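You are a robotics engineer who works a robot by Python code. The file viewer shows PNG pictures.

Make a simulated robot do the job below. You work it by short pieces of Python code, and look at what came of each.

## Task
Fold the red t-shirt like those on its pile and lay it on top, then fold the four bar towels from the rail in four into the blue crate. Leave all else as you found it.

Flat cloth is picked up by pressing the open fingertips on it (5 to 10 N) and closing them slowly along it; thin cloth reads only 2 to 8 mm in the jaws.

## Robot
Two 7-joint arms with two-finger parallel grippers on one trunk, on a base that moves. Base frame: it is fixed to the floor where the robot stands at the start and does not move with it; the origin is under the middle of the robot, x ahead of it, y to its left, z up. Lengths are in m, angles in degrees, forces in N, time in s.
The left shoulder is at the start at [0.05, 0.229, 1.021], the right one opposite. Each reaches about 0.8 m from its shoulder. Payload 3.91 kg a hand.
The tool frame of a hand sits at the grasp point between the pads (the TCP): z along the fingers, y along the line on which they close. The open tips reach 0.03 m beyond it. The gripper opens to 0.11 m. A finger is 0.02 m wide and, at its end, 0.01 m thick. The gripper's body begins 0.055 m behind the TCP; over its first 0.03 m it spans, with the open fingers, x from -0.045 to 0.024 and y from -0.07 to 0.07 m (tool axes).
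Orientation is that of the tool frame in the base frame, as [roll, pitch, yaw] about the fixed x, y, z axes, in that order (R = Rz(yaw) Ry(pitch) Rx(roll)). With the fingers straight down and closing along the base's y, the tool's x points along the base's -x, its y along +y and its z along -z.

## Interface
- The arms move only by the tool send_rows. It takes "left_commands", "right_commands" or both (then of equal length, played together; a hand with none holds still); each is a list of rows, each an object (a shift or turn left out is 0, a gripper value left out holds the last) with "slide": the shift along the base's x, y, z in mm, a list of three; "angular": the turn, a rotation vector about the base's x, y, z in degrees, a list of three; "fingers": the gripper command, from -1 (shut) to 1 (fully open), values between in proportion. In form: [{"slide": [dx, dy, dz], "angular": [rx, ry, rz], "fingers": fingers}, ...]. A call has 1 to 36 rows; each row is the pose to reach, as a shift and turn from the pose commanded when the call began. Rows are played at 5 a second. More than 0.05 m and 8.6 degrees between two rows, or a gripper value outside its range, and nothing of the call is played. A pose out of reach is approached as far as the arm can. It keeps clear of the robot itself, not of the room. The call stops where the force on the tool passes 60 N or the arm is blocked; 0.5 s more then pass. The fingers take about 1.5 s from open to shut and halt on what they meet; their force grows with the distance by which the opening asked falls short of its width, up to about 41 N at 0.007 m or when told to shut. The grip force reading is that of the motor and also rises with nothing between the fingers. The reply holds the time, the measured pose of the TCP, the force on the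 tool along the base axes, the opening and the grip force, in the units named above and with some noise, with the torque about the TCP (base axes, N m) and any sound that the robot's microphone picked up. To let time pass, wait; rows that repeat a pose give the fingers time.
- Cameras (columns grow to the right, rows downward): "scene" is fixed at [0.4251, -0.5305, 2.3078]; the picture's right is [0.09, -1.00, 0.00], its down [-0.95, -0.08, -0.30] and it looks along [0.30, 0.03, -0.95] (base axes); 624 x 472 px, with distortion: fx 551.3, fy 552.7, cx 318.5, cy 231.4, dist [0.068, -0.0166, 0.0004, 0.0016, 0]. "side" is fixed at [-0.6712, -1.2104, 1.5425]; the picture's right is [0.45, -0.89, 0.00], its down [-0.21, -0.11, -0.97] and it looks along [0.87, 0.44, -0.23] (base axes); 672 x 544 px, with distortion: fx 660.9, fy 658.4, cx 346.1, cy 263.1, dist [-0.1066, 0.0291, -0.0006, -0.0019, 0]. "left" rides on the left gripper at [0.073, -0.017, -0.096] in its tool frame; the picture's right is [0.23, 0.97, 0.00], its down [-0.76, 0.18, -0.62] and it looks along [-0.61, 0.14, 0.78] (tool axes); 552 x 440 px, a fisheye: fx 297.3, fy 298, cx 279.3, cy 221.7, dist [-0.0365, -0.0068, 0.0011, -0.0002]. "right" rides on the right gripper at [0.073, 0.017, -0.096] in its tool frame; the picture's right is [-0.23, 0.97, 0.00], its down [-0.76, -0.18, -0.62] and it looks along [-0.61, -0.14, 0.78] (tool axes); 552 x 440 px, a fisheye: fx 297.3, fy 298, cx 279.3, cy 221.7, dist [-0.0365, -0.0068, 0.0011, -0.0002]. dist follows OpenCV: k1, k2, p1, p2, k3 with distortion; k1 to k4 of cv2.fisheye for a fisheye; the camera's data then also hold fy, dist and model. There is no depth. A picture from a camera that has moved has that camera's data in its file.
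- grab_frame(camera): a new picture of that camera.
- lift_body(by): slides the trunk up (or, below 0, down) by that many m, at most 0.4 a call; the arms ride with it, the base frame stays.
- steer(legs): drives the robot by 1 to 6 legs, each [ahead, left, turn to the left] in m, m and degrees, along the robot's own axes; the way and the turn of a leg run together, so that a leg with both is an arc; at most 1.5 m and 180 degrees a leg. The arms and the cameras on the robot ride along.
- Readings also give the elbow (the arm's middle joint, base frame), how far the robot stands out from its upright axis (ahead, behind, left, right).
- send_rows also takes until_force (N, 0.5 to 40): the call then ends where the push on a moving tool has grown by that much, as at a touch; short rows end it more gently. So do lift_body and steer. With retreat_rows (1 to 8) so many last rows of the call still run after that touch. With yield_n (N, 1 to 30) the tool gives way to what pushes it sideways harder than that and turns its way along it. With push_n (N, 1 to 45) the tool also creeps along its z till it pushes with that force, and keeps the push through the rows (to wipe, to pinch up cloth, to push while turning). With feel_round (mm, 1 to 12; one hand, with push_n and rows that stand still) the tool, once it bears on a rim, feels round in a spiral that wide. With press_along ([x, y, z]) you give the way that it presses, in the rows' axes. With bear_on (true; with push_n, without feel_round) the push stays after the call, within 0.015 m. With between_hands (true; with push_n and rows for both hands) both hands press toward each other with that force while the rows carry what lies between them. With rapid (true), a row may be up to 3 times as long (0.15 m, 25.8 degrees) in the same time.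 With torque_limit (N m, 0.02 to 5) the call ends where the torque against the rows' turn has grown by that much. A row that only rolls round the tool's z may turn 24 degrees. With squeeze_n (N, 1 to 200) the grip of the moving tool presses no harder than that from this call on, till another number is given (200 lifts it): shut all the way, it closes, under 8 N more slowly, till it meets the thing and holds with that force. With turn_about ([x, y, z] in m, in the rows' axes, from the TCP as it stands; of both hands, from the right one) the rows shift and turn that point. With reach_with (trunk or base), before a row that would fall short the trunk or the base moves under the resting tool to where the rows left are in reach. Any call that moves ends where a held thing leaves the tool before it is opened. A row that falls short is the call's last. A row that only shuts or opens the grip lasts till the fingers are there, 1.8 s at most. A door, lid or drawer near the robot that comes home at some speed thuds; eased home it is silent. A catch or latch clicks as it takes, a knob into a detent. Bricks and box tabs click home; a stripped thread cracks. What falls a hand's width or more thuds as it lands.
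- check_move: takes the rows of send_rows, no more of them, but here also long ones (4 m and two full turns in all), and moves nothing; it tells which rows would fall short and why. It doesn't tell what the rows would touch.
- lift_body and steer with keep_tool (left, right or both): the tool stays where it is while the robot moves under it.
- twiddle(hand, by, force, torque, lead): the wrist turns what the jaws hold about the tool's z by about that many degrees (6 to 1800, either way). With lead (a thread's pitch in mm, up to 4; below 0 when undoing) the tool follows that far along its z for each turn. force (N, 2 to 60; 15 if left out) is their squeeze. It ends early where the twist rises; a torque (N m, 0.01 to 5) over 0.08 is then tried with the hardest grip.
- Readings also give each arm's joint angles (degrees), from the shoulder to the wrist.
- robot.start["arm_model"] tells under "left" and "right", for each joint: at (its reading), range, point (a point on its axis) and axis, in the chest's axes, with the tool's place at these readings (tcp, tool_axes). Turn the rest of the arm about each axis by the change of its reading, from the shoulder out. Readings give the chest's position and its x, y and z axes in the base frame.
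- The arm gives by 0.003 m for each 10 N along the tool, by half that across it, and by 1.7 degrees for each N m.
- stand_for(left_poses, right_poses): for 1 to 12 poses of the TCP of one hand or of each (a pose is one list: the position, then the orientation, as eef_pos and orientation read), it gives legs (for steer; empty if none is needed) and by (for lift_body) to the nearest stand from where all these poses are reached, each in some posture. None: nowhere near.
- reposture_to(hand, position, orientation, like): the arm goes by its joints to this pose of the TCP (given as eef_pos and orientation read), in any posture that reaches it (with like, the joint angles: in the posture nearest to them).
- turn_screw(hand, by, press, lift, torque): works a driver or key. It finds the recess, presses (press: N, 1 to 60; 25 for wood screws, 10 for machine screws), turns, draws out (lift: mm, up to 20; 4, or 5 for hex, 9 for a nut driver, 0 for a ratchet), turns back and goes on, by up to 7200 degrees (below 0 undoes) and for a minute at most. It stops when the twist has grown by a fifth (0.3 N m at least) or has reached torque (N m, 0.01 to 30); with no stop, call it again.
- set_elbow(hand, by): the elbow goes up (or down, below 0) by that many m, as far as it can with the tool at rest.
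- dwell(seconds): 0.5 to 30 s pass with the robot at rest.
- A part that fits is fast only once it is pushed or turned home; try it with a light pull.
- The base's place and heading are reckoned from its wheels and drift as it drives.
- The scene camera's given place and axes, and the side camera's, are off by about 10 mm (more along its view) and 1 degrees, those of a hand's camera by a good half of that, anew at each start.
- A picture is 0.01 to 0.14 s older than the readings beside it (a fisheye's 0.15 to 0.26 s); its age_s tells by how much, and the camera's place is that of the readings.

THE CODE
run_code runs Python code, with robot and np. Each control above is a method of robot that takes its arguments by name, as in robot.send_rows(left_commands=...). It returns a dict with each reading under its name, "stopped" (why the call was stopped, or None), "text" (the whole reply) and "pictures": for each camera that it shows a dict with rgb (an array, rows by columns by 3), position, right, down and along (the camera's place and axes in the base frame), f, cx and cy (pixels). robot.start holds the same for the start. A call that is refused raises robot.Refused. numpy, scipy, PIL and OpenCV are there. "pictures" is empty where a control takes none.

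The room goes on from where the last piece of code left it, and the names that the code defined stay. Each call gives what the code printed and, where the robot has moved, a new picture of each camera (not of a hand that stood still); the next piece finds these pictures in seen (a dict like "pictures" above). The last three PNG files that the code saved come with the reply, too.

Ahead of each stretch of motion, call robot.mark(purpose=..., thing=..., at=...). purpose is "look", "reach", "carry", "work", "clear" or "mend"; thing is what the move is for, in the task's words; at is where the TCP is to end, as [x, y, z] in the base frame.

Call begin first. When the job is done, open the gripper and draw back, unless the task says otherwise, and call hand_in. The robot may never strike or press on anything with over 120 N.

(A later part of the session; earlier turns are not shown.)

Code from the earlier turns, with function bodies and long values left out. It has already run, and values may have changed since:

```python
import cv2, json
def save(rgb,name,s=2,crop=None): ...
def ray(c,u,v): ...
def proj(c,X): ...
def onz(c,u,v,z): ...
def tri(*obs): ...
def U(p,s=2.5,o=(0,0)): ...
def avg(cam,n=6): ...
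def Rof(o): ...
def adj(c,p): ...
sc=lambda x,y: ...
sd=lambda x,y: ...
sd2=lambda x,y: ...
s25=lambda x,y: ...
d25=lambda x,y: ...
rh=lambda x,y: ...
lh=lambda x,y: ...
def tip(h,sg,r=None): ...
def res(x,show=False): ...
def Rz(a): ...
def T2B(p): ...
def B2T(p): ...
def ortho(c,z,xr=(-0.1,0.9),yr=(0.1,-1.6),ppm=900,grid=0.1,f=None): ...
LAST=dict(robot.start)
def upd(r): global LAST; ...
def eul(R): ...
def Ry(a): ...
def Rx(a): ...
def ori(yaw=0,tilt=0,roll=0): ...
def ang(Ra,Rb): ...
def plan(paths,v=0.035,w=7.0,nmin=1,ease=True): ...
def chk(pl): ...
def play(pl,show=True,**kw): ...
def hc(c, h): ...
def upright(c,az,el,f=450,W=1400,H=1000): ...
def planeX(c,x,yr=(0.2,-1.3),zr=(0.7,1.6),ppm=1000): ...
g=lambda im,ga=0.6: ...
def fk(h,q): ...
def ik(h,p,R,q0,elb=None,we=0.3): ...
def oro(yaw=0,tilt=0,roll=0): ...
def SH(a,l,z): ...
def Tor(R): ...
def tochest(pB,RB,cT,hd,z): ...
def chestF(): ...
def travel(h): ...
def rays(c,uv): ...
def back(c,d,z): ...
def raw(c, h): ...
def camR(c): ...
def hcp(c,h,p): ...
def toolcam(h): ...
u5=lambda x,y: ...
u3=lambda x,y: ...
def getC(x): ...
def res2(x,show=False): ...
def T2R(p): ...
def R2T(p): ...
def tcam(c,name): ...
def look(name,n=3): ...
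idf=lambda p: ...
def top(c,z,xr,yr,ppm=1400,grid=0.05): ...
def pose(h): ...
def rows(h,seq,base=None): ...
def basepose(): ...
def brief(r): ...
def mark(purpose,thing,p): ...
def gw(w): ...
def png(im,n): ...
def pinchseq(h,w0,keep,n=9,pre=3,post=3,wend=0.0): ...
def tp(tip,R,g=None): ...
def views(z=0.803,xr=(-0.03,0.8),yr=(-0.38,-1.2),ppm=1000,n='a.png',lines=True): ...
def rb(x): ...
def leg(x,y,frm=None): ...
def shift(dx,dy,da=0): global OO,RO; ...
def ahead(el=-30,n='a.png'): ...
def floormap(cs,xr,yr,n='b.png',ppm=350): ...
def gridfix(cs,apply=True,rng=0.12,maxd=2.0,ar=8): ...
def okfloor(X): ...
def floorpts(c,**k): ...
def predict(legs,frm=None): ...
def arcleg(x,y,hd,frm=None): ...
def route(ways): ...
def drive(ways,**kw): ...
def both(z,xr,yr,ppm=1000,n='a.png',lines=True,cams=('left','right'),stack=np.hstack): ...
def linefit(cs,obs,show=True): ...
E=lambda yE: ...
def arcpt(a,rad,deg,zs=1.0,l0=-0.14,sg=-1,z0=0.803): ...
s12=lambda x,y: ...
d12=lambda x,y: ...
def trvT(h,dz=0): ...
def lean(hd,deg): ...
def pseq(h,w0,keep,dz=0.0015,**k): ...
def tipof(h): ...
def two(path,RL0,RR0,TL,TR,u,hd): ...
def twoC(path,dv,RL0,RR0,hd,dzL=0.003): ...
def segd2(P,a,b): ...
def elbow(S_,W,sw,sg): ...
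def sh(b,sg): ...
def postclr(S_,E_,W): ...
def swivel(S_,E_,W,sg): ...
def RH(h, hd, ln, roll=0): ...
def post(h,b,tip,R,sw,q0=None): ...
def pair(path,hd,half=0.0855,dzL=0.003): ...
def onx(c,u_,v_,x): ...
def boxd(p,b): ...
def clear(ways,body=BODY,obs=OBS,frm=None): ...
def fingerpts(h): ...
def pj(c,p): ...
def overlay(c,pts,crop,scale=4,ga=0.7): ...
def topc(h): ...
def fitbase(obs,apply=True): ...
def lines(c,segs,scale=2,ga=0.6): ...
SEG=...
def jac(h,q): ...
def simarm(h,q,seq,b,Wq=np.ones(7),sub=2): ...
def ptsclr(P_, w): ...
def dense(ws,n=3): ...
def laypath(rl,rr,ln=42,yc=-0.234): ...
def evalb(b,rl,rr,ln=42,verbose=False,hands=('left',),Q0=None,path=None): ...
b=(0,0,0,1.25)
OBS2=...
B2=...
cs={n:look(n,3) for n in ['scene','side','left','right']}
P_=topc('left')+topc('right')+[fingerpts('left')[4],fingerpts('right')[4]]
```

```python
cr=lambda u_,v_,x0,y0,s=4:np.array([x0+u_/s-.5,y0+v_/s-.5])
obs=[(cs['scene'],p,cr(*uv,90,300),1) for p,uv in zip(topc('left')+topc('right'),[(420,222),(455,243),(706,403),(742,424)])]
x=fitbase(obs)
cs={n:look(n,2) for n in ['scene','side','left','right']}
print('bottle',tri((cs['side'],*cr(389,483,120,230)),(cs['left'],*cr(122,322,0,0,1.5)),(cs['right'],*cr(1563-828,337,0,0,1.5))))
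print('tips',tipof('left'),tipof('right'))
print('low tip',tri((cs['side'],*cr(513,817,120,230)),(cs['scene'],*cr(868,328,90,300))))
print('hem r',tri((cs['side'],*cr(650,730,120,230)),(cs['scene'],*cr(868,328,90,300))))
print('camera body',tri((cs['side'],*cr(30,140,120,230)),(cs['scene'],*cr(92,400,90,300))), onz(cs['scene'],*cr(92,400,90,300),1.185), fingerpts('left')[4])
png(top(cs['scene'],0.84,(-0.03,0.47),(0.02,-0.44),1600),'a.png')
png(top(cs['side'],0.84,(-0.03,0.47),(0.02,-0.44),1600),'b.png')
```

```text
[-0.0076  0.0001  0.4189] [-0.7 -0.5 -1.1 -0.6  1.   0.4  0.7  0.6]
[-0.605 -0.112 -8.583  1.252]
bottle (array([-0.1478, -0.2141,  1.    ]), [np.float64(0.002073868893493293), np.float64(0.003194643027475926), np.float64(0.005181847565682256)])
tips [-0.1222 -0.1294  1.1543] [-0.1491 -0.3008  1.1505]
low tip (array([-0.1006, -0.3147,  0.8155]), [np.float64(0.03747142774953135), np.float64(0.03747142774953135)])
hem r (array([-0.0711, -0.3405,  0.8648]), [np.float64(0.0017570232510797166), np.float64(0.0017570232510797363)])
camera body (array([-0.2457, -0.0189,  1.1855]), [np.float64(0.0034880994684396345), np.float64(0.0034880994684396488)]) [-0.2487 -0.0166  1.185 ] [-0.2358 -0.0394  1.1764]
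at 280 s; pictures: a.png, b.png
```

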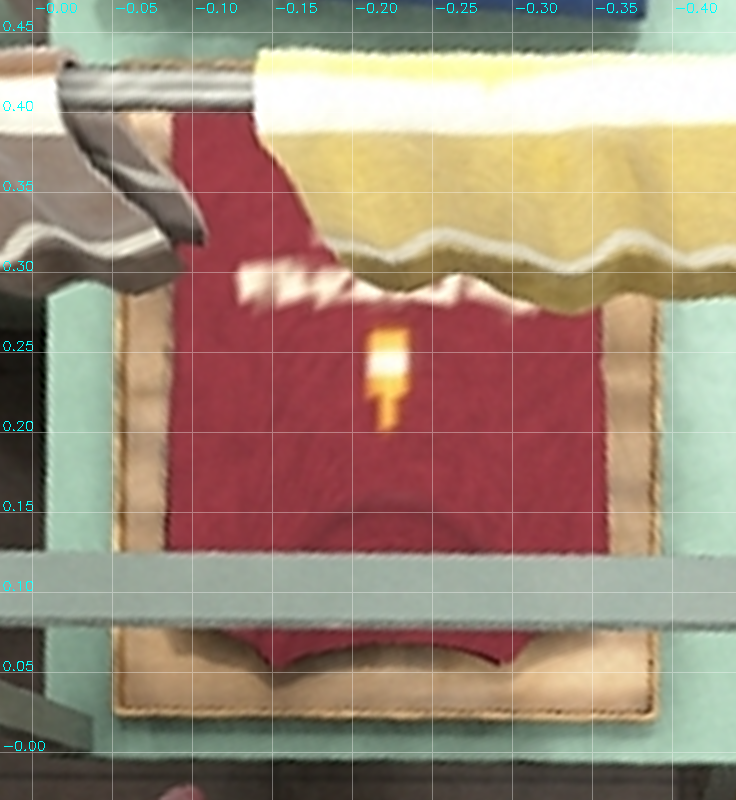

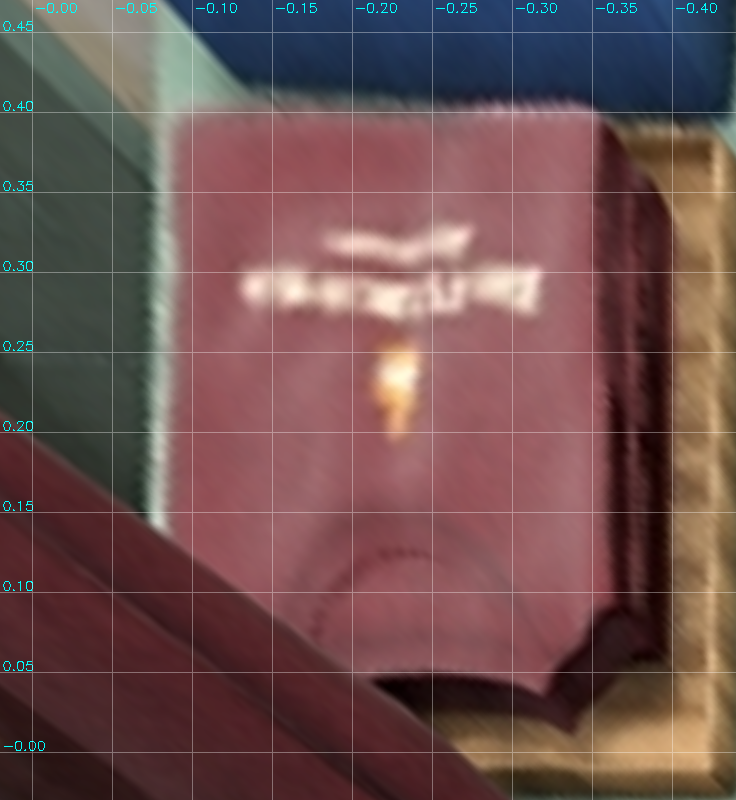

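```python
YC=-0.231
def pairY(path,half=0.0865,dzL=0.003):
    """path: (centre, lean, grip, rollL, rollR, heading)"""
    out={'left':[],'right':[]}
    for w in path:
        o=pair([w[:5]],w[5],half,dzL)
        for h in out: out[h]+=o[h]
    return out
ph1=[((-0.05,-0.226,1.152),70,None,7,3,-3),((0.02,YC,1.132),68,None,13,6,0),((0.08,YC,1.10),65,None,16,8,0),((0.17,YC,1.045),60,None,18,9,0)]
ph2=[((0.25,YC,0.99),55,None,20,10,0),((0.335,YC,0.91),48,None,22,11,0),((0.385,YC,0.865),43,None,22,11,0),((0.40,YC,0.875),45,None,22,11,0)]
def simall(bN,show=True,sw_fix=None):
    b0=basepose(); p1=plan(pairY(ph1),v=0.03,w=5); worst=9
    for h in ['left','right']:
        sg=1 if h=='left' else -1
        q=np.array(LAST[h+'_joint angles']); rec=[]
        o=simarm(h,q,p1[h],b0); rec+=[(q_,P_,w) for (q_,P_),w in zip(o,p1[h])][2::3]; q=o[-1][0]; w=p1[h][-1]
        for b in [(*b0[:3],(b0[3]+bN[3])/2),(*b0[:3],bN[3])]+[np.array([*b0[:3],bN[3]])*(1-s)+np.array(bN)*s for s in np.arange(1,7)/6]:
            q,P_=simarm(h,q,[w],b)[0]; rec.append((q,P_,w))
        if sw_fix is not None and h=='left': q=post(h,bN,w[0]+0.03*w[1][:,2],w[1],sw_fix,q)[0]
        sq=dense([w]+pairY(ph2)[h],2); o=simarm(h,q,sq,bN); rec+=[(q_,P_,w_) for (q_,P_),w_ in zip(o,sq)]
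        for q_,P_,w_ in rec:
            if show: print(h[0],q_.round(),P_[3].round(2),P_[5].round(2),round(swivel(P_[1],P_[3],P_[5],sg)),ptsclr(P_,w_).round(3) if h=='left' else '')
simall((-0.345,-0.232,-3,1.16))
```

```text
l [ 30.  -8. -38. 117. -37. -92. -60.] [-0.37  0.03  1.  ] [-0.27 -0.14  1.23] 12 [0.443 0.31  0.303 0.253 0.104 0.166]
l [ 39. -12. -34.  95. -42. -89. -52.] [-0.33 -0.    1.03] [-0.19 -0.19  1.22] 13 [0.443 0.276 0.269 0.208 0.079 0.118]
l [ 49. -14. -29.  70. -41. -80. -44.] [-0.3  -0.01  1.07] [-0.11 -0.21  1.19] 13 [0.443 0.245 0.238 0.159 0.085 0.069]
l [ 65. -18. -26.  31. -39. -65. -32.] [-0.27 -0.04  1.14] [-0.02 -0.21  1.16] 16 [0.443 0.211 0.204 0.12  0.111 0.054]
l [ 72. -19. -23.  25. -37. -65. -34.] [-0.26 -0.04  1.13] [-0.01 -0.21  1.15] 17 [0.443 0.203 0.196 0.116 0.116 0.057]
l [ 76. -19. -22.  27. -35. -68. -39.] [-0.25 -0.04  1.11] [-0.01 -0.21  1.15] 17 [0.443 0.199 0.192 0.115 0.116 0.057]
l [ 62. -16. -24.  56. -36. -80. -48.] [-0.23 -0.04  1.04] [-0.01 -0.21  1.15] 13 [0.4   0.172 0.165 0.109 0.116 0.057]
l [ 53. -14. -26.  73. -37. -87. -53.] [-0.2  -0.04  1.  ] [-0.01 -0.21  1.15] 12 [0.358 0.15  0.143 0.104 0.116 0.057]
l [ 46. -13. -28.  87. -37. -93. -58.] [-0.18 -0.05  0.97] [-0.01 -0.21  1.15] 12 [0.315 0.128 0.121 0.099 0.116 0.057]
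l [ 41. -11. -30.  99. -38. -98. -61.] [-0.16 -0.06  0.94] [-0.01 -0.21  1.15] 12 [0.273 0.107 0.1   0.093 0.116 0.057]
l [  36.  -10.  -33.  110.  -40. -103.  -64.] [-0.14 -0.06  0.92] [-0.01 -0.21  1.15] 12 [0.232 0.087 0.08  0.085 0.116 0.057]
l [  32.   -8.  -35.  120.  -42. -108.  -67.] [-0.11 -0.07  0.91] [-0.01 -0.21  1.15] 12 [0.191 0.067 0.06  0.074 0.116 0.057]
l [  33.   -8.  -32.  110.  -39. -102.  -64.] [-0.11 -0.07  0.91] [ 0.03 -0.22  1.13] 11 [0.191 0.061 0.054 0.063 0.134 0.076]
l [ 35.  -8. -29. 100. -36. -97. -62.] [-0.1  -0.07  0.92] [ 0.08 -0.22  1.11] 11 [0.191 0.052 0.045 0.052 0.154 0.105]
l [ 39.  -9. -27.  86. -34. -90. -58.] [-0.08 -0.07  0.93] [ 0.13 -0.22  1.08] 10 [0.191 0.042 0.035 0.041 0.179 0.143]
l [ 44. -10. -25.  68. -32. -83. -54.] [-0.06 -0.08  0.96] [ 0.18 -0.23  1.05] 11 [0.191 0.029 0.022 0.033 0.211 0.184]
l [ 49. -11. -23.  55. -31. -77. -52.] [-0.05 -0.09  0.98] [ 0.21 -0.23  1.03] 11 [0.191 0.022 0.015 0.03  0.232 0.21 ]
l [ 57. -13. -22.  37. -30. -70. -49.] [-0.02 -0.1   1.01] [ 0.25 -0.23  1.02] 12 [0.191 0.02  0.013 0.029 0.254 0.237]
l [ 59. -13. -22.  34. -30. -68. -48.] [-0.02 -0.1   1.02] [ 0.25 -0.23  1.02] 12 [0.191 0.02  0.013 0.029 0.258 0.242]
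l [ 61. -14. -22.  31. -30. -66. -46.] [-0.02 -0.1   1.03] [ 0.26 -0.23  1.02] 13 [0.191 0.02  0.013 0.029 0.261 0.247]
r [ 28.   9. -25. 127.  -5. -83. -67.] [-0.44 -0.41  0.99] [-0.29 -0.3   1.23] 19 
r [ 36.  10. -21. 107.  10. -70. -73.] [-0.4  -0.42  1.02] [-0.2  -0.34  1.22] 20 
r [ 45.   7. -22.  83.  17. -58. -79.] [-0.37 -0.41  1.05] [-0.11 -0.35  1.19] 20 
r [ 57.   2. -23.  51.  23. -44. -87.] [-0.32 -0.39  1.1 ] [-0.03 -0.35  1.16] 20 
r [ 63.   1. -22.  48.  24. -47. -88.] [-0.31 -0.39  1.08] [-0.02 -0.35  1.15] 20 
r [ 67.   1. -22.  49.  24. -52. -87.] [-0.3  -0.39  1.06] [-0.02 -0.35  1.15] 20 
r [ 58.   4. -23.  69.  20. -62. -80.] [-0.27 -0.42  1.01] [-0.02 -0.35  1.15] 21 
r [ 51.   6. -23.  84.  16. -69. -75.] [-0.25 -0.44  0.98] [-0.02 -0.35  1.15] 21 
r [ 45.   7. -24.  97.  13. -76. -70.] [-0.22 -0.46  0.96] [-0.02 -0.35  1.15] 22 
r [ 41.   7. -26. 108.  10. -82. -67.] [-0.19 -0.47  0.94] [-0.02 -0.35  1.15] 22 
r [ 37.   7. -28. 118.   6. -89. -64.] [-0.16 -0.49  0.92] [-0.02 -0.35  1.15] 22 
r [ 34.   6. -32. 127.   1. -95. -61.] [-0.12 -0.5   0.91] [-0.02 -0.35  1.15] 22 
r [ 34.   6. -30. 117.   4. -88. -62.] [-0.12 -0.5   0.91] [ 0.03 -0.35  1.13] 21 
r [ 36.   6. -29. 106.   7. -82. -63.] [-0.11 -0.49  0.92] [ 0.07 -0.36  1.11] 21 
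r [ 39.   4. -28.  93.  10. -74. -66.] [-0.1  -0.49  0.93] [ 0.12 -0.36  1.08] 21 
r [ 44.   2. -28.  77.  13. -66. -69.] [-0.08 -0.48  0.95] [ 0.17 -0.36  1.05] 21 
r [ 48.  -0. -27.  64.  15. -62. -71.] [-0.07 -0.47  0.97] [ 0.21 -0.36  1.04] 20 
r [ 54.  -3. -27.  49.  17. -56. -74.] [-0.05 -0.45  0.99] [ 0.24 -0.36  1.02] 20 
r [ 55.  -3. -27.  47.  17. -54. -75.] [-0.04 -0.45  1.  ] [ 0.24 -0.36  1.03] 20 
r [ 56.  -4. -27.  45.  17. -52. -75.] [-0.04 -0.45  1.  ] [ 0.25 -0.36  1.03] 20
at 280 s; pictures: none, as the robot has not moved
```

```python
ph1=[((-0.05,-0.226,1.152),70,None,7,3,-3),((0.02,YC,1.132),68,None,13,6,0),((0.08,YC,1.10),65,None,16,8,0),((0.15,YC,1.058),61,None,18,9,0)]
pl=plan(pairY(ph1),v=0.02,w=4); t=chk(pl); print(len(pl['left']),t)
if t.startswith('every'):
    mark('carry','red t-shirt onto its pile',ph1[-1][0]); r=play(pl)
```

```text
19 every row is in reach
t=288.6 stop=None
 l T[ 0.125  -0.1541  1.0748] rpyT[117.7  -8.3 105.8] F[ 0.4 -1.  -1.6] w=0.0063 gf=13.2 elbT[-0.27 -0.03  1.13] q[62, -16, -29, 38, -36, -68, -33]
 r T[ 0.1239 -0.3226  1.0721] rpyT[-118.3    4.2  -82.2] F[-2.   1.6 -2.7] w=0.0075 gf=17.4 elbT[-0.33 -0.39  1.09] q[55, 3, -24, 57, 22, -46, -85]
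 baseT [-0.605 -0.112 -8.594  1.252] out [0.79, 0.3, 0.3, 0.3]
 left joints allow a turn about the tool's z of: [150.0, -140.0] | right joints allow a turn about the tool's z of: [140.0, -200.0] | stops so far: 1
at 289 s; pictures: scene, right, left, side
```

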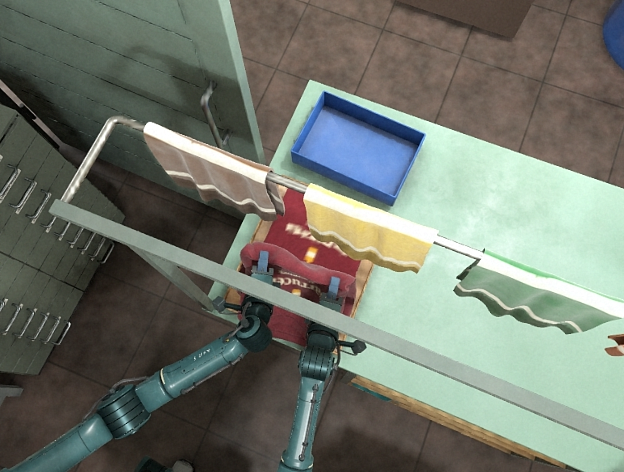

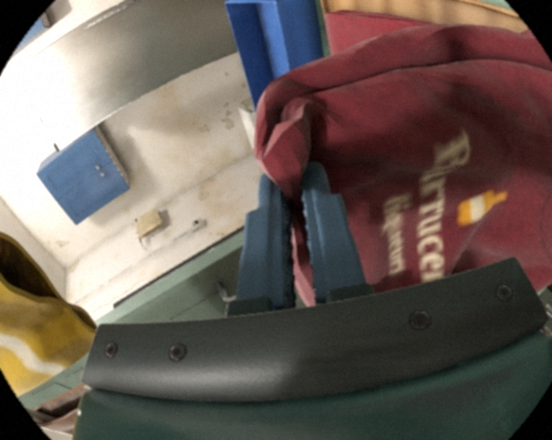

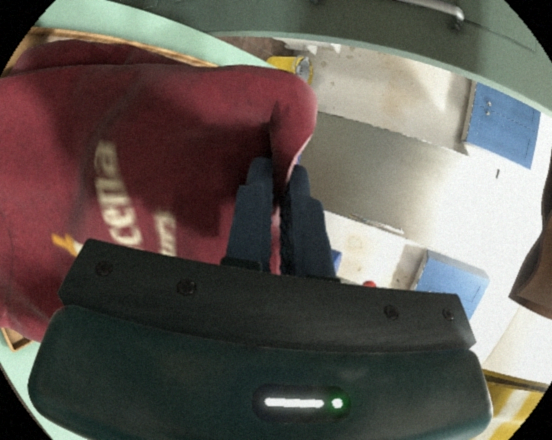

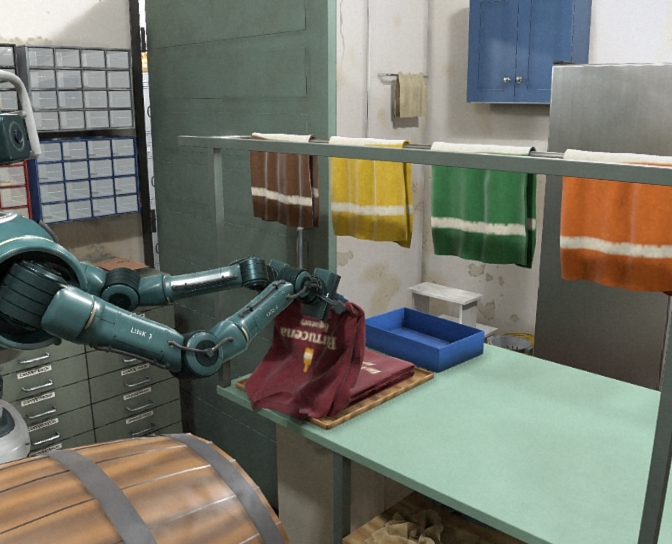

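```python
r=drive([(-0.345,-0.232,-3)],keep_tool='both')
if not r['stopped']:
    r=upd(robot.lift_body(by=-0.09,keep_tool='both')); brief(r)
```

```text
[[0.271, -0.093, 5.594]]
odo vs commanded [-0.003  0.003 -0.33 ]
t=295.4 stop=None
 l T[ 0.128  -0.1542  1.0747] rpyT[117.9  -8.7 106.6] F[ 0.5 -0.2 -1.9] w=0.0063 gf=13.2 elbT[-0.16 -0.03  0.97] q[20, 0, -42, 120, -43, -100, -55]
 r T[ 0.1283 -0.3227  1.0726] rpyT[-118.8    4.4  -81.8] F[-1.7  0.8 -2.7] w=0.0075 gf=17.1 elbT[-0.2  -0.49  0.96] q[16, 6, -32, 128, -8, -80, -64]
 baseT [-0.342 -0.235 -2.67   1.252] out [0.51, 0.3, 0.3, 0.32]
 stops so far: 1
t=297.6 stop=None
 l T[ 0.1274 -0.1541  1.0752] rpyT[117.8  -8.7 106.5] F[ 0.3 -0.5 -1.9] w=0.0063 gf=13.4 elbT[-0.11 -0.07  0.91] q[32, -7, -39, 123, -43, -112, -67]
 r T[ 0.1285 -0.3226  1.0739] rpyT[-118.7    4.4  -81.7] F[-1.9  1.  -2.4] w=0.0075 gf=16.9 elbT[-0.13 -0.46  0.9 ] q[30, 0, -28, 131, -4, -98, -68]
 baseT [-0.342 -0.235 -2.67   1.162] out [0.51, 0.3, 0.3, 0.3]
 stops so far: 1
at 298 s; pictures: scene, right, side
```

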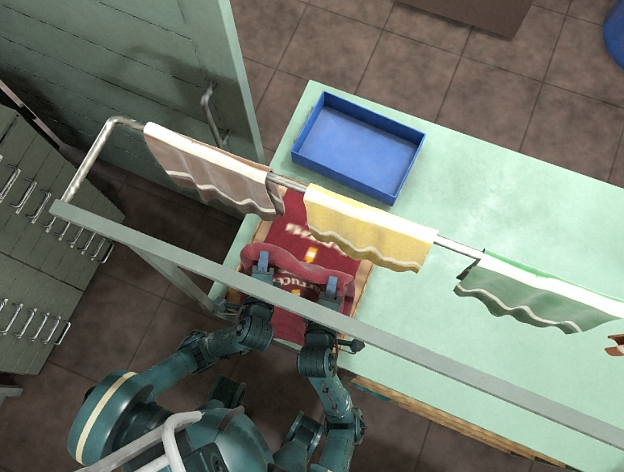

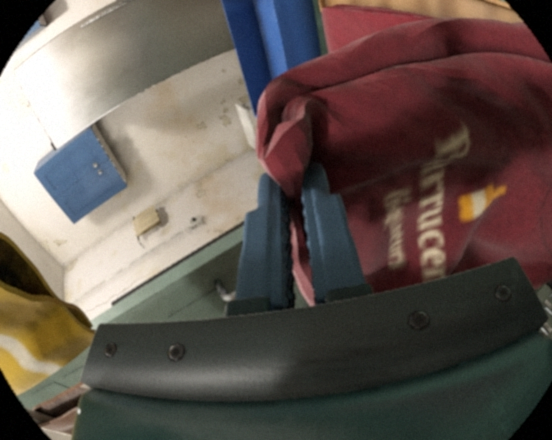

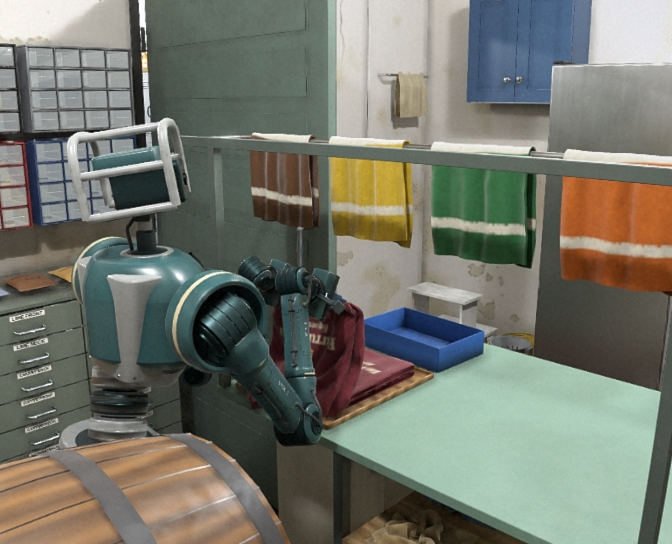

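```python
mark('carry','red t-shirt onto its pile',pose('left')[0])
r=upd(robot.set_elbow(hand='left',by=-0.03)); brief(r)
cs={n:look(n,3) for n in ['scene','side']}
def armpts(h):
    b=basepose(); return fk(h,np.array(LAST[h+'_joint angles']))[2]@Rz(b[2]).T+[b[0],b[1],b[3]]
A=armpts('left'); print(swivel(A[1],A[3],A[5],1))
P_=topc('left')+topc('right')+[A[1],A[3],A[5],(0.014,-0.014,0.8),(0.014,-0.014,A[3][2]),(0.014,-0.014,1.03)]
png(overlay(cs['scene'],P_,(130,220,390,420),4),'a.png')
```

```text
t=299.4 stop=None
 l T[ 0.1276 -0.154   1.0742] rpyT[117.9  -8.7 106.6] F[ 0.4 -0.3 -2. ] w=0.0063 gf=13.3 elbT[-0.13 -0.09  0.9 ] q[29, -12, -36, 123, -48, -108, -72]
 r T[ 0.1286 -0.3226  1.073 ] rpyT[-118.8    4.4  -81.7] F[-1.9  1.  -2.5] w=0.0075 gf=17.2 elbT[-0.13 -0.46  0.9 ] q[30, 0, -29, 131, -4, -98, -68]
 baseT [-0.342 -0.235 -2.67   1.161] out [0.51, 0.3, 0.3, 0.3]
 left hand out of reach, approached as far as the arm can: row 1 | stops so far: 1
7.729899719779261
at 300 s; pictures: scene, side, a.png
```

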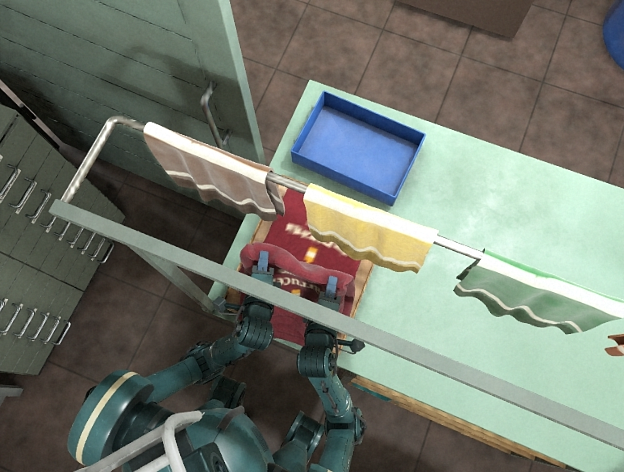

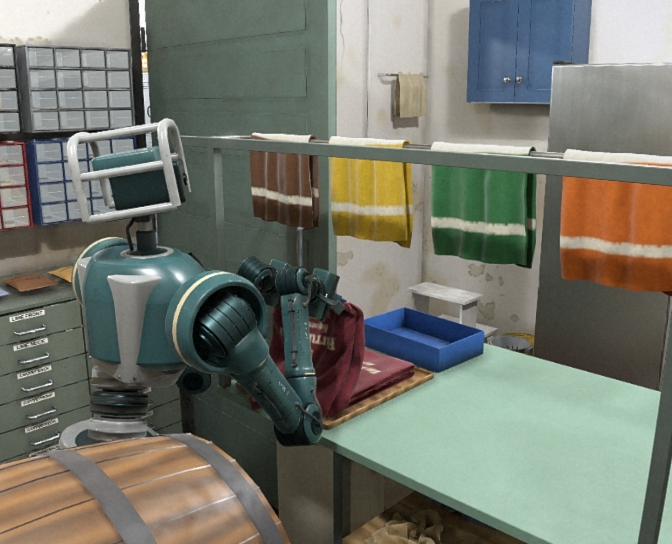

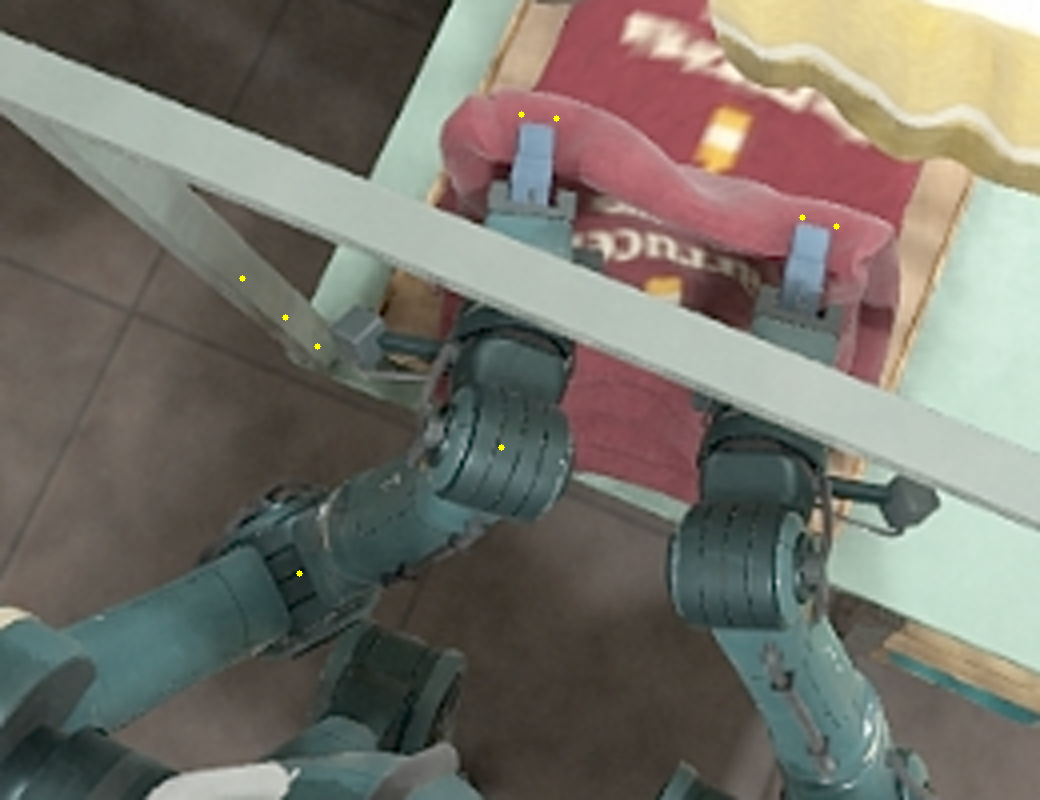

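```python
shift(-0.003,0.0,0)
def simplan(pl,h='left',step=2):
    b=basepose(); o=simarm(h,np.array(LAST[h+'_joint angles']),pl[h],b)
    for i,((q_,P_),w_) in enumerate(zip(o,pl[h])):
        if i%step==0 or i==len(o)-1: print(h[0],i,q_.round(),P_[3].round(3),P_[5].round(2),round(swivel(P_[1],P_[3],P_[5],1 if h=='left' else -1)),ptsclr(P_,w_).round(3) if h=='left' else '')
ph2=[((0.245,YC,0.995),55,None,21,10,0),((0.33,YC,0.915),48,None,24,12,0),((0.385,YC,0.868),43,None,24,12,0),((0.40,YC,0.875),45,None,24,12,0)]
pl=plan(pairY(ph2),v=0.02,w=4); simplan(pl); simplan(pl,'right',4); print(chk(pl))
```

```text
l 0 [  29.  -12.  -35.  122.  -47. -107.  -71.] [-0.127 -0.09   0.906] [-0.02 -0.22  1.16] 7 [0.192 0.09  0.083 0.096 0.113 0.057]
l 2 [  30.  -12.  -32.  115.  -44. -103.  -69.] [-0.121 -0.089  0.909] [ 0.01 -0.22  1.15] 7 [0.192 0.084 0.077 0.086 0.127 0.067]
l 4 [ 32. -12. -29. 107. -42. -99. -67.] [-0.114 -0.088  0.914] [ 0.05 -0.22  1.13] 6 [0.192 0.076 0.069 0.076 0.142 0.085]
l 6 [ 34. -12. -27.  98. -40. -95. -64.] [-0.104 -0.088  0.921] [ 0.08 -0.22  1.11] 6 [0.192 0.068 0.061 0.067 0.159 0.108]
l 8 [ 36. -12. -25.  89. -39. -91. -62.] [-0.094 -0.089  0.929] [ 0.12 -0.23  1.09] 6 [0.192 0.06  0.053 0.06  0.176 0.132]
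l 10 [ 40. -12. -23.  79. -38. -87. -59.] [-0.082 -0.091  0.941] [ 0.15 -0.23  1.07] 6 [0.192 0.052 0.045 0.054 0.196 0.158]
l 12 [ 44. -13. -22.  66. -37. -82. -55.] [-0.065 -0.095  0.958] [ 0.18 -0.23  1.05] 6 [0.192 0.042 0.035 0.047 0.218 0.186]
l 14 [ 50. -14. -20.  51. -36. -76. -52.] [-0.046 -0.1    0.984] [ 0.22 -0.23  1.03] 7 [0.192 0.034 0.027 0.042 0.24  0.214]
l 16 [ 60. -15. -19.  30. -35. -67. -46.] [-0.021 -0.109  1.03 ] [ 0.25 -0.23  1.02] 9 [0.192 0.03  0.023 0.039 0.263 0.243]
l 17 [ 63. -16. -19.  26. -35. -65. -44.] [-0.016 -0.111  1.044] [ 0.26 -0.23  1.02] 10 [0.192 0.03  0.024 0.04  0.268 0.249]
r 0 [ 30.  -0. -28. 129.  -3. -97. -68.] [-0.134 -0.464  0.902] [-0.03 -0.35  1.16] 14 
r 4 [ 32.  -0. -25. 115.   1. -88. -69.] [-0.126 -0.466  0.908] [ 0.04 -0.36  1.13] 13 
r 8 [ 35.  -1. -23.  98.   5. -78. -71.] [-0.111 -0.464  0.919] [ 0.11 -0.36  1.1 ] 13 
r 12 [ 41.  -2. -21.  77.  10. -68. -75.] [-0.087 -0.457  0.941] [ 0.17 -0.36  1.06] 12 
r 16 [ 53.  -6. -20.  48.  13. -55. -79.] [-0.046 -0.441  0.992] [ 0.24 -0.36  1.03] 13 
r 17 [ 55.  -6. -19.  45.  14. -53. -80.] [-0.042 -0.439  0.999] [ 0.25 -0.36  1.03] 13 
every row is in reach
at 300 s; pictures: scene, side
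```

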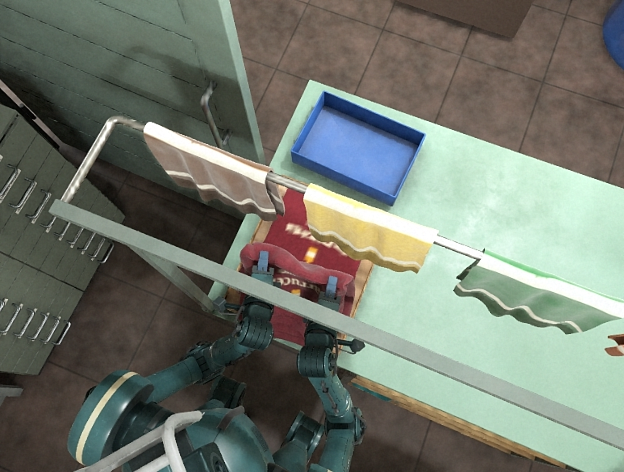

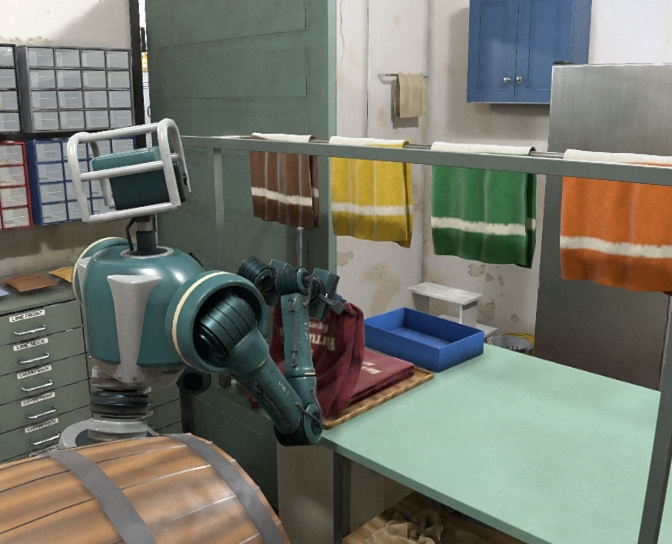

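```python
ph2=[((0.245,YC,0.995),55,None,21,10,0),((0.325,YC,0.922),48.5,None,23,11.5,0),((0.362,YC,0.89),45,None,24,12,0)]
pl=plan(pairY(ph2),v=0.018,w=4)
mark('carry','red t-shirt onto its pile',(0.365,YC,0.89)); r=play(pl)
cs={n:look(n,3) for n in ['scene','side']}
png(top(cs['scene'],0.85,(-0.05,0.47),(0.02,-0.44),1600),'a.png')
png(cv2.resize(g(cs['side']['rgb'][290:450,220:460],.7),None,fx=4,fy=4,interpolation=cv2.INTER_CUBIC),'b.png')
```

```text
t=303.5 stop=None
 l T[ 0.3418 -0.1572  0.9134] rpyT[132.1 -16.6 107.5] F[ 0.  -1.1 -1.3] w=0.0063 gf=12.6 elbT[-0.05 -0.1   0.98] q[50, -14, -20, 52, -35, -77, -52]
 r T[ 0.3404 -0.3228  0.9105] rpyT[-134.4    8.4  -81.5] F[-1.5  1.3 -2.1] w=0.0075 gf=17.1 elbT[-0.07 -0.45  0.96] q[47, -3, -21, 64, 12, -63, -76]
 baseT [-0.345 -0.235 -2.67   1.162] out [0.72, 0.3, 0.3, 0.3]
 left joints allow a turn about the tool's z of: [150.0, -70.0] | right joints allow a turn about the tool's z of: [90.0, -170.0] | stops so far: 1
at 304 s; pictures: scene, right, left, side, a.png, b.png
```

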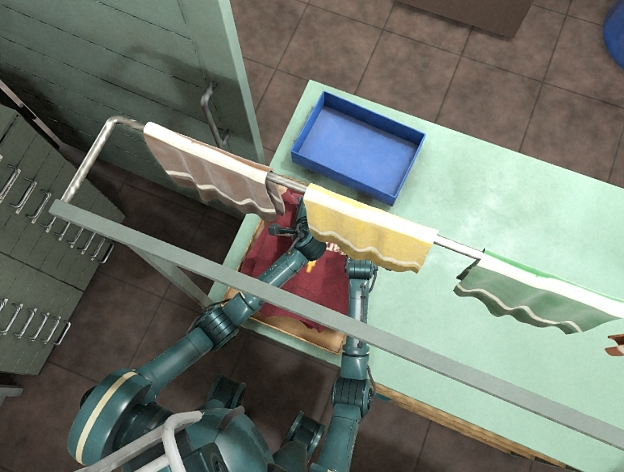

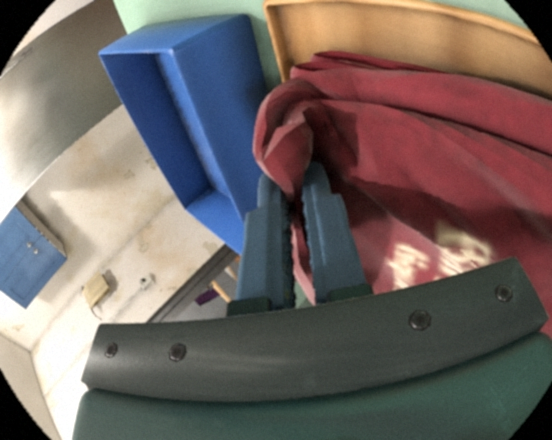

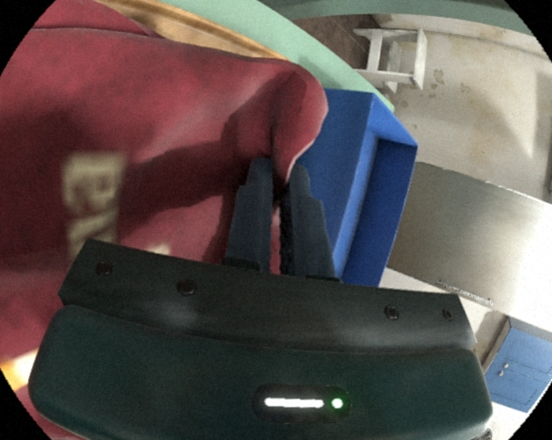

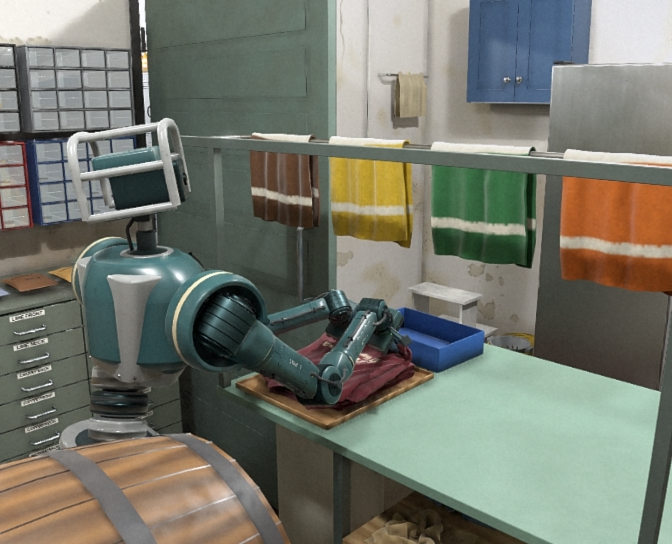

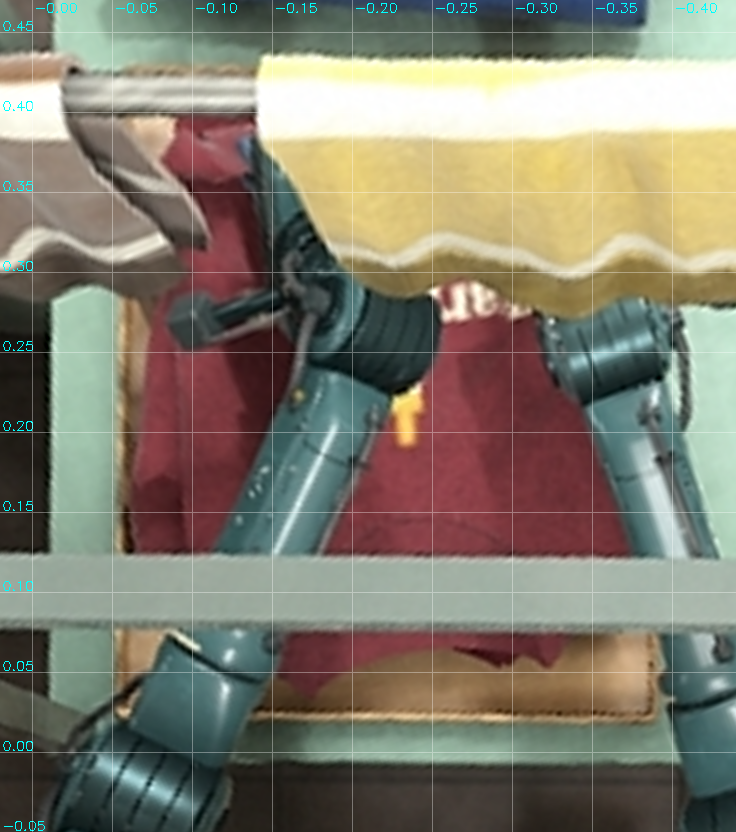

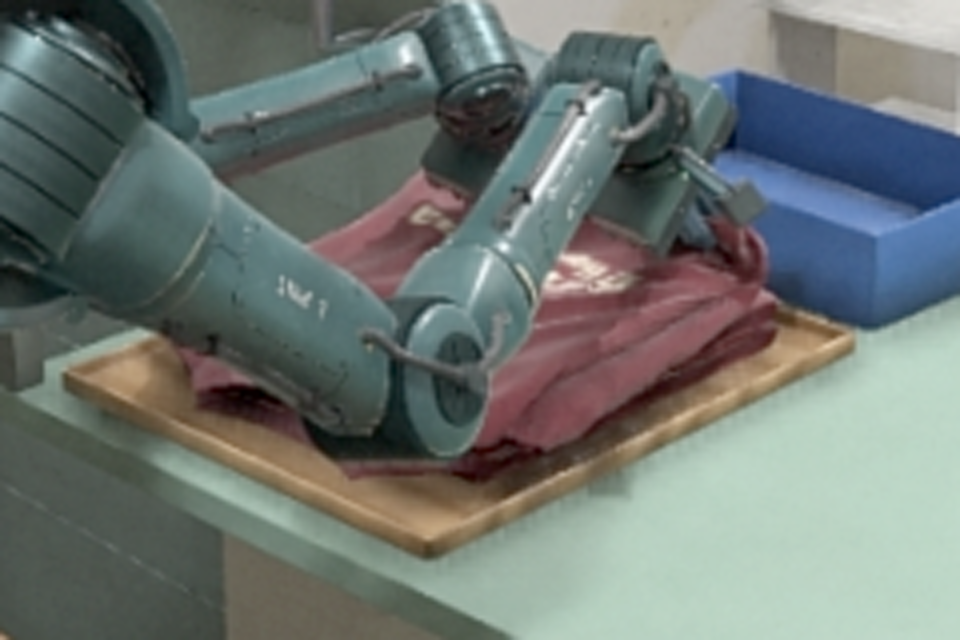

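```python
cL,cR=look('left',4),look('right',4)
png(np.hstack([g(top(cL,0.85,(0.15,0.47),(0.0,-0.25),2000),.7),g(top(cR,0.85,(0.15,0.47),(-0.22,-0.47),2000),.7)]),'a.png')
png(np.hstack([cv2.resize(g(cL['rgb'],.6),None,fx=1.5,fy=1.5),cv2.resize(g(cR['rgb'],.6),None,fx=1.5,fy=1.5)]),'b.png')
png(cv2.resize(g(cs['scene']['rgb'][170:370,200:400],.6),None,fx=5,fy=5,interpolation=cv2.INTER_CUBIC),'c.png')
```

```text
at 304 s; pictures: a.png, b.png, c.png
```

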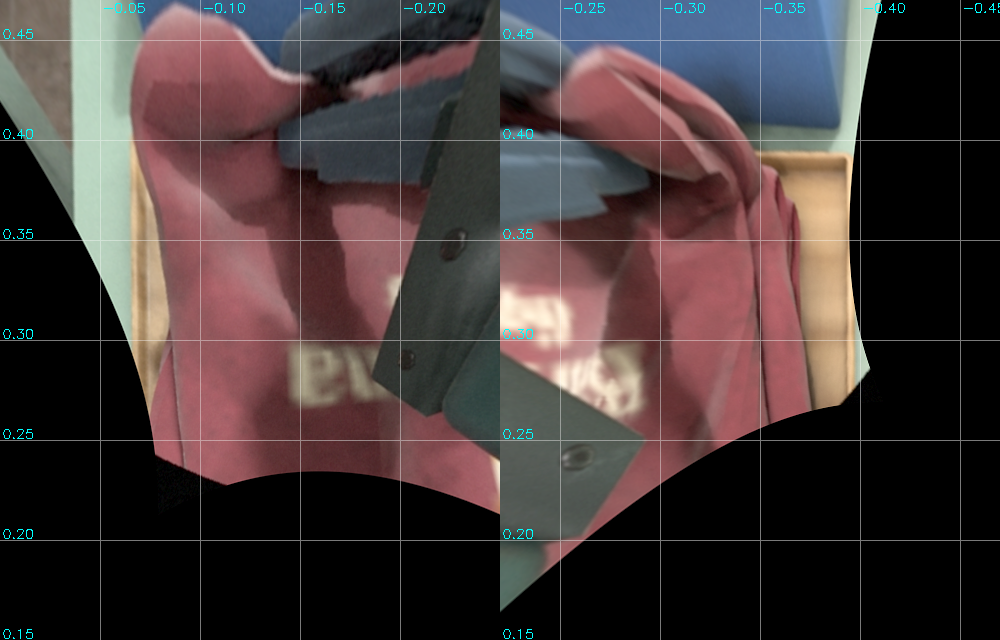

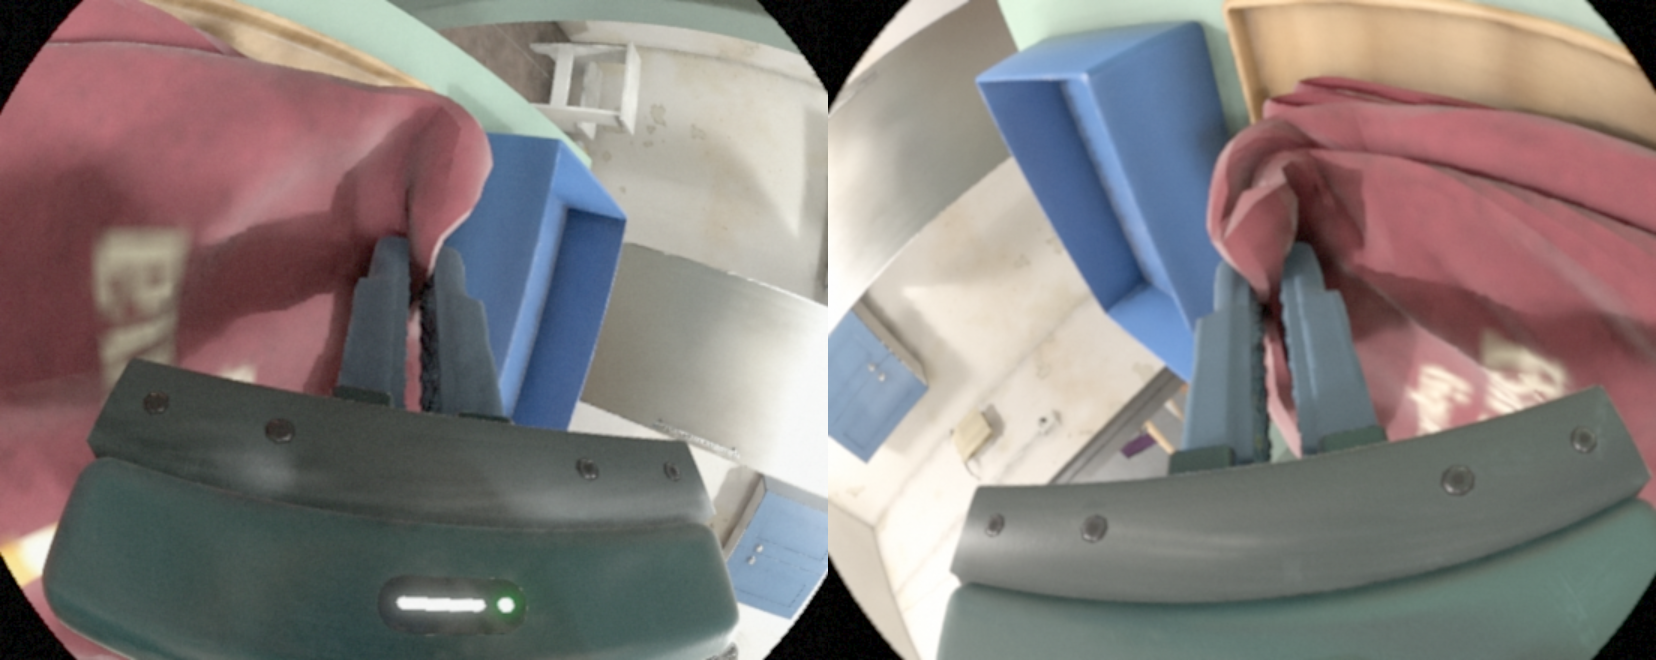

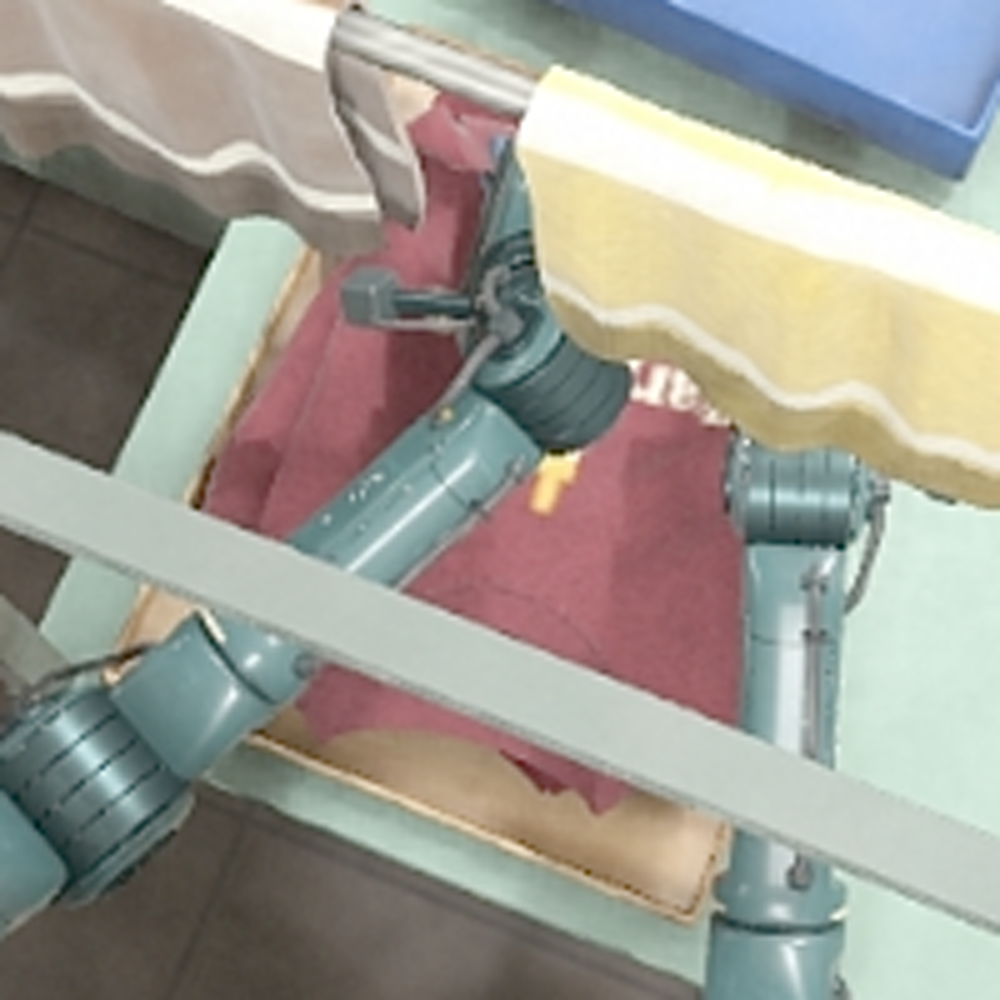

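```python
w=((0.373,YC+0.002,0.872),43,None,24,12,0)
pl=plan(pairY([w]),v=0.01,w=4)
for h in pl:
    p,R,_=pl[h][-1]; up=R[:,1]*np.sign(R[2,1])
    for i in range(1,5):
        wd=0.007+0.007*i; pl[h].append((p+up*(wd-0.007)/2,R,gw(wd)))
    pl[h].append(pl[h][-1])
r=play(pl)
```

```text
t=305.5 stop=None
 l T[ 0.365  -0.1544  0.9039] rpyT[134.8 -17.4 106.8] F[ 0.8 -0.3 -1. ] w=0.0348 gf=0.0 elbT[-0.03 -0.11  1.02] q[58, -15, -18, 37, -34, -72, -50]
 r T[ 0.3638 -0.3218  0.9027] rpyT[-136.4    8.5  -81.6] F[-1.3  0.5 -2. ] w=0.0351 gf=0.0 elbT[-0.05 -0.44  0.99] q[53, -5, -21, 52, 14, -59, -78]
 baseT [-0.345 -0.235 -2.67   1.162] out [0.76, 0.3, 0.3, 0.3]
 left joints allow a turn about the tool's z of: [130.0, -160.0] | right joints allow a turn about the tool's z of: [110.0, -120.0] | stops so far: 1
at 306 s; pictures: scene, right, left, side
```

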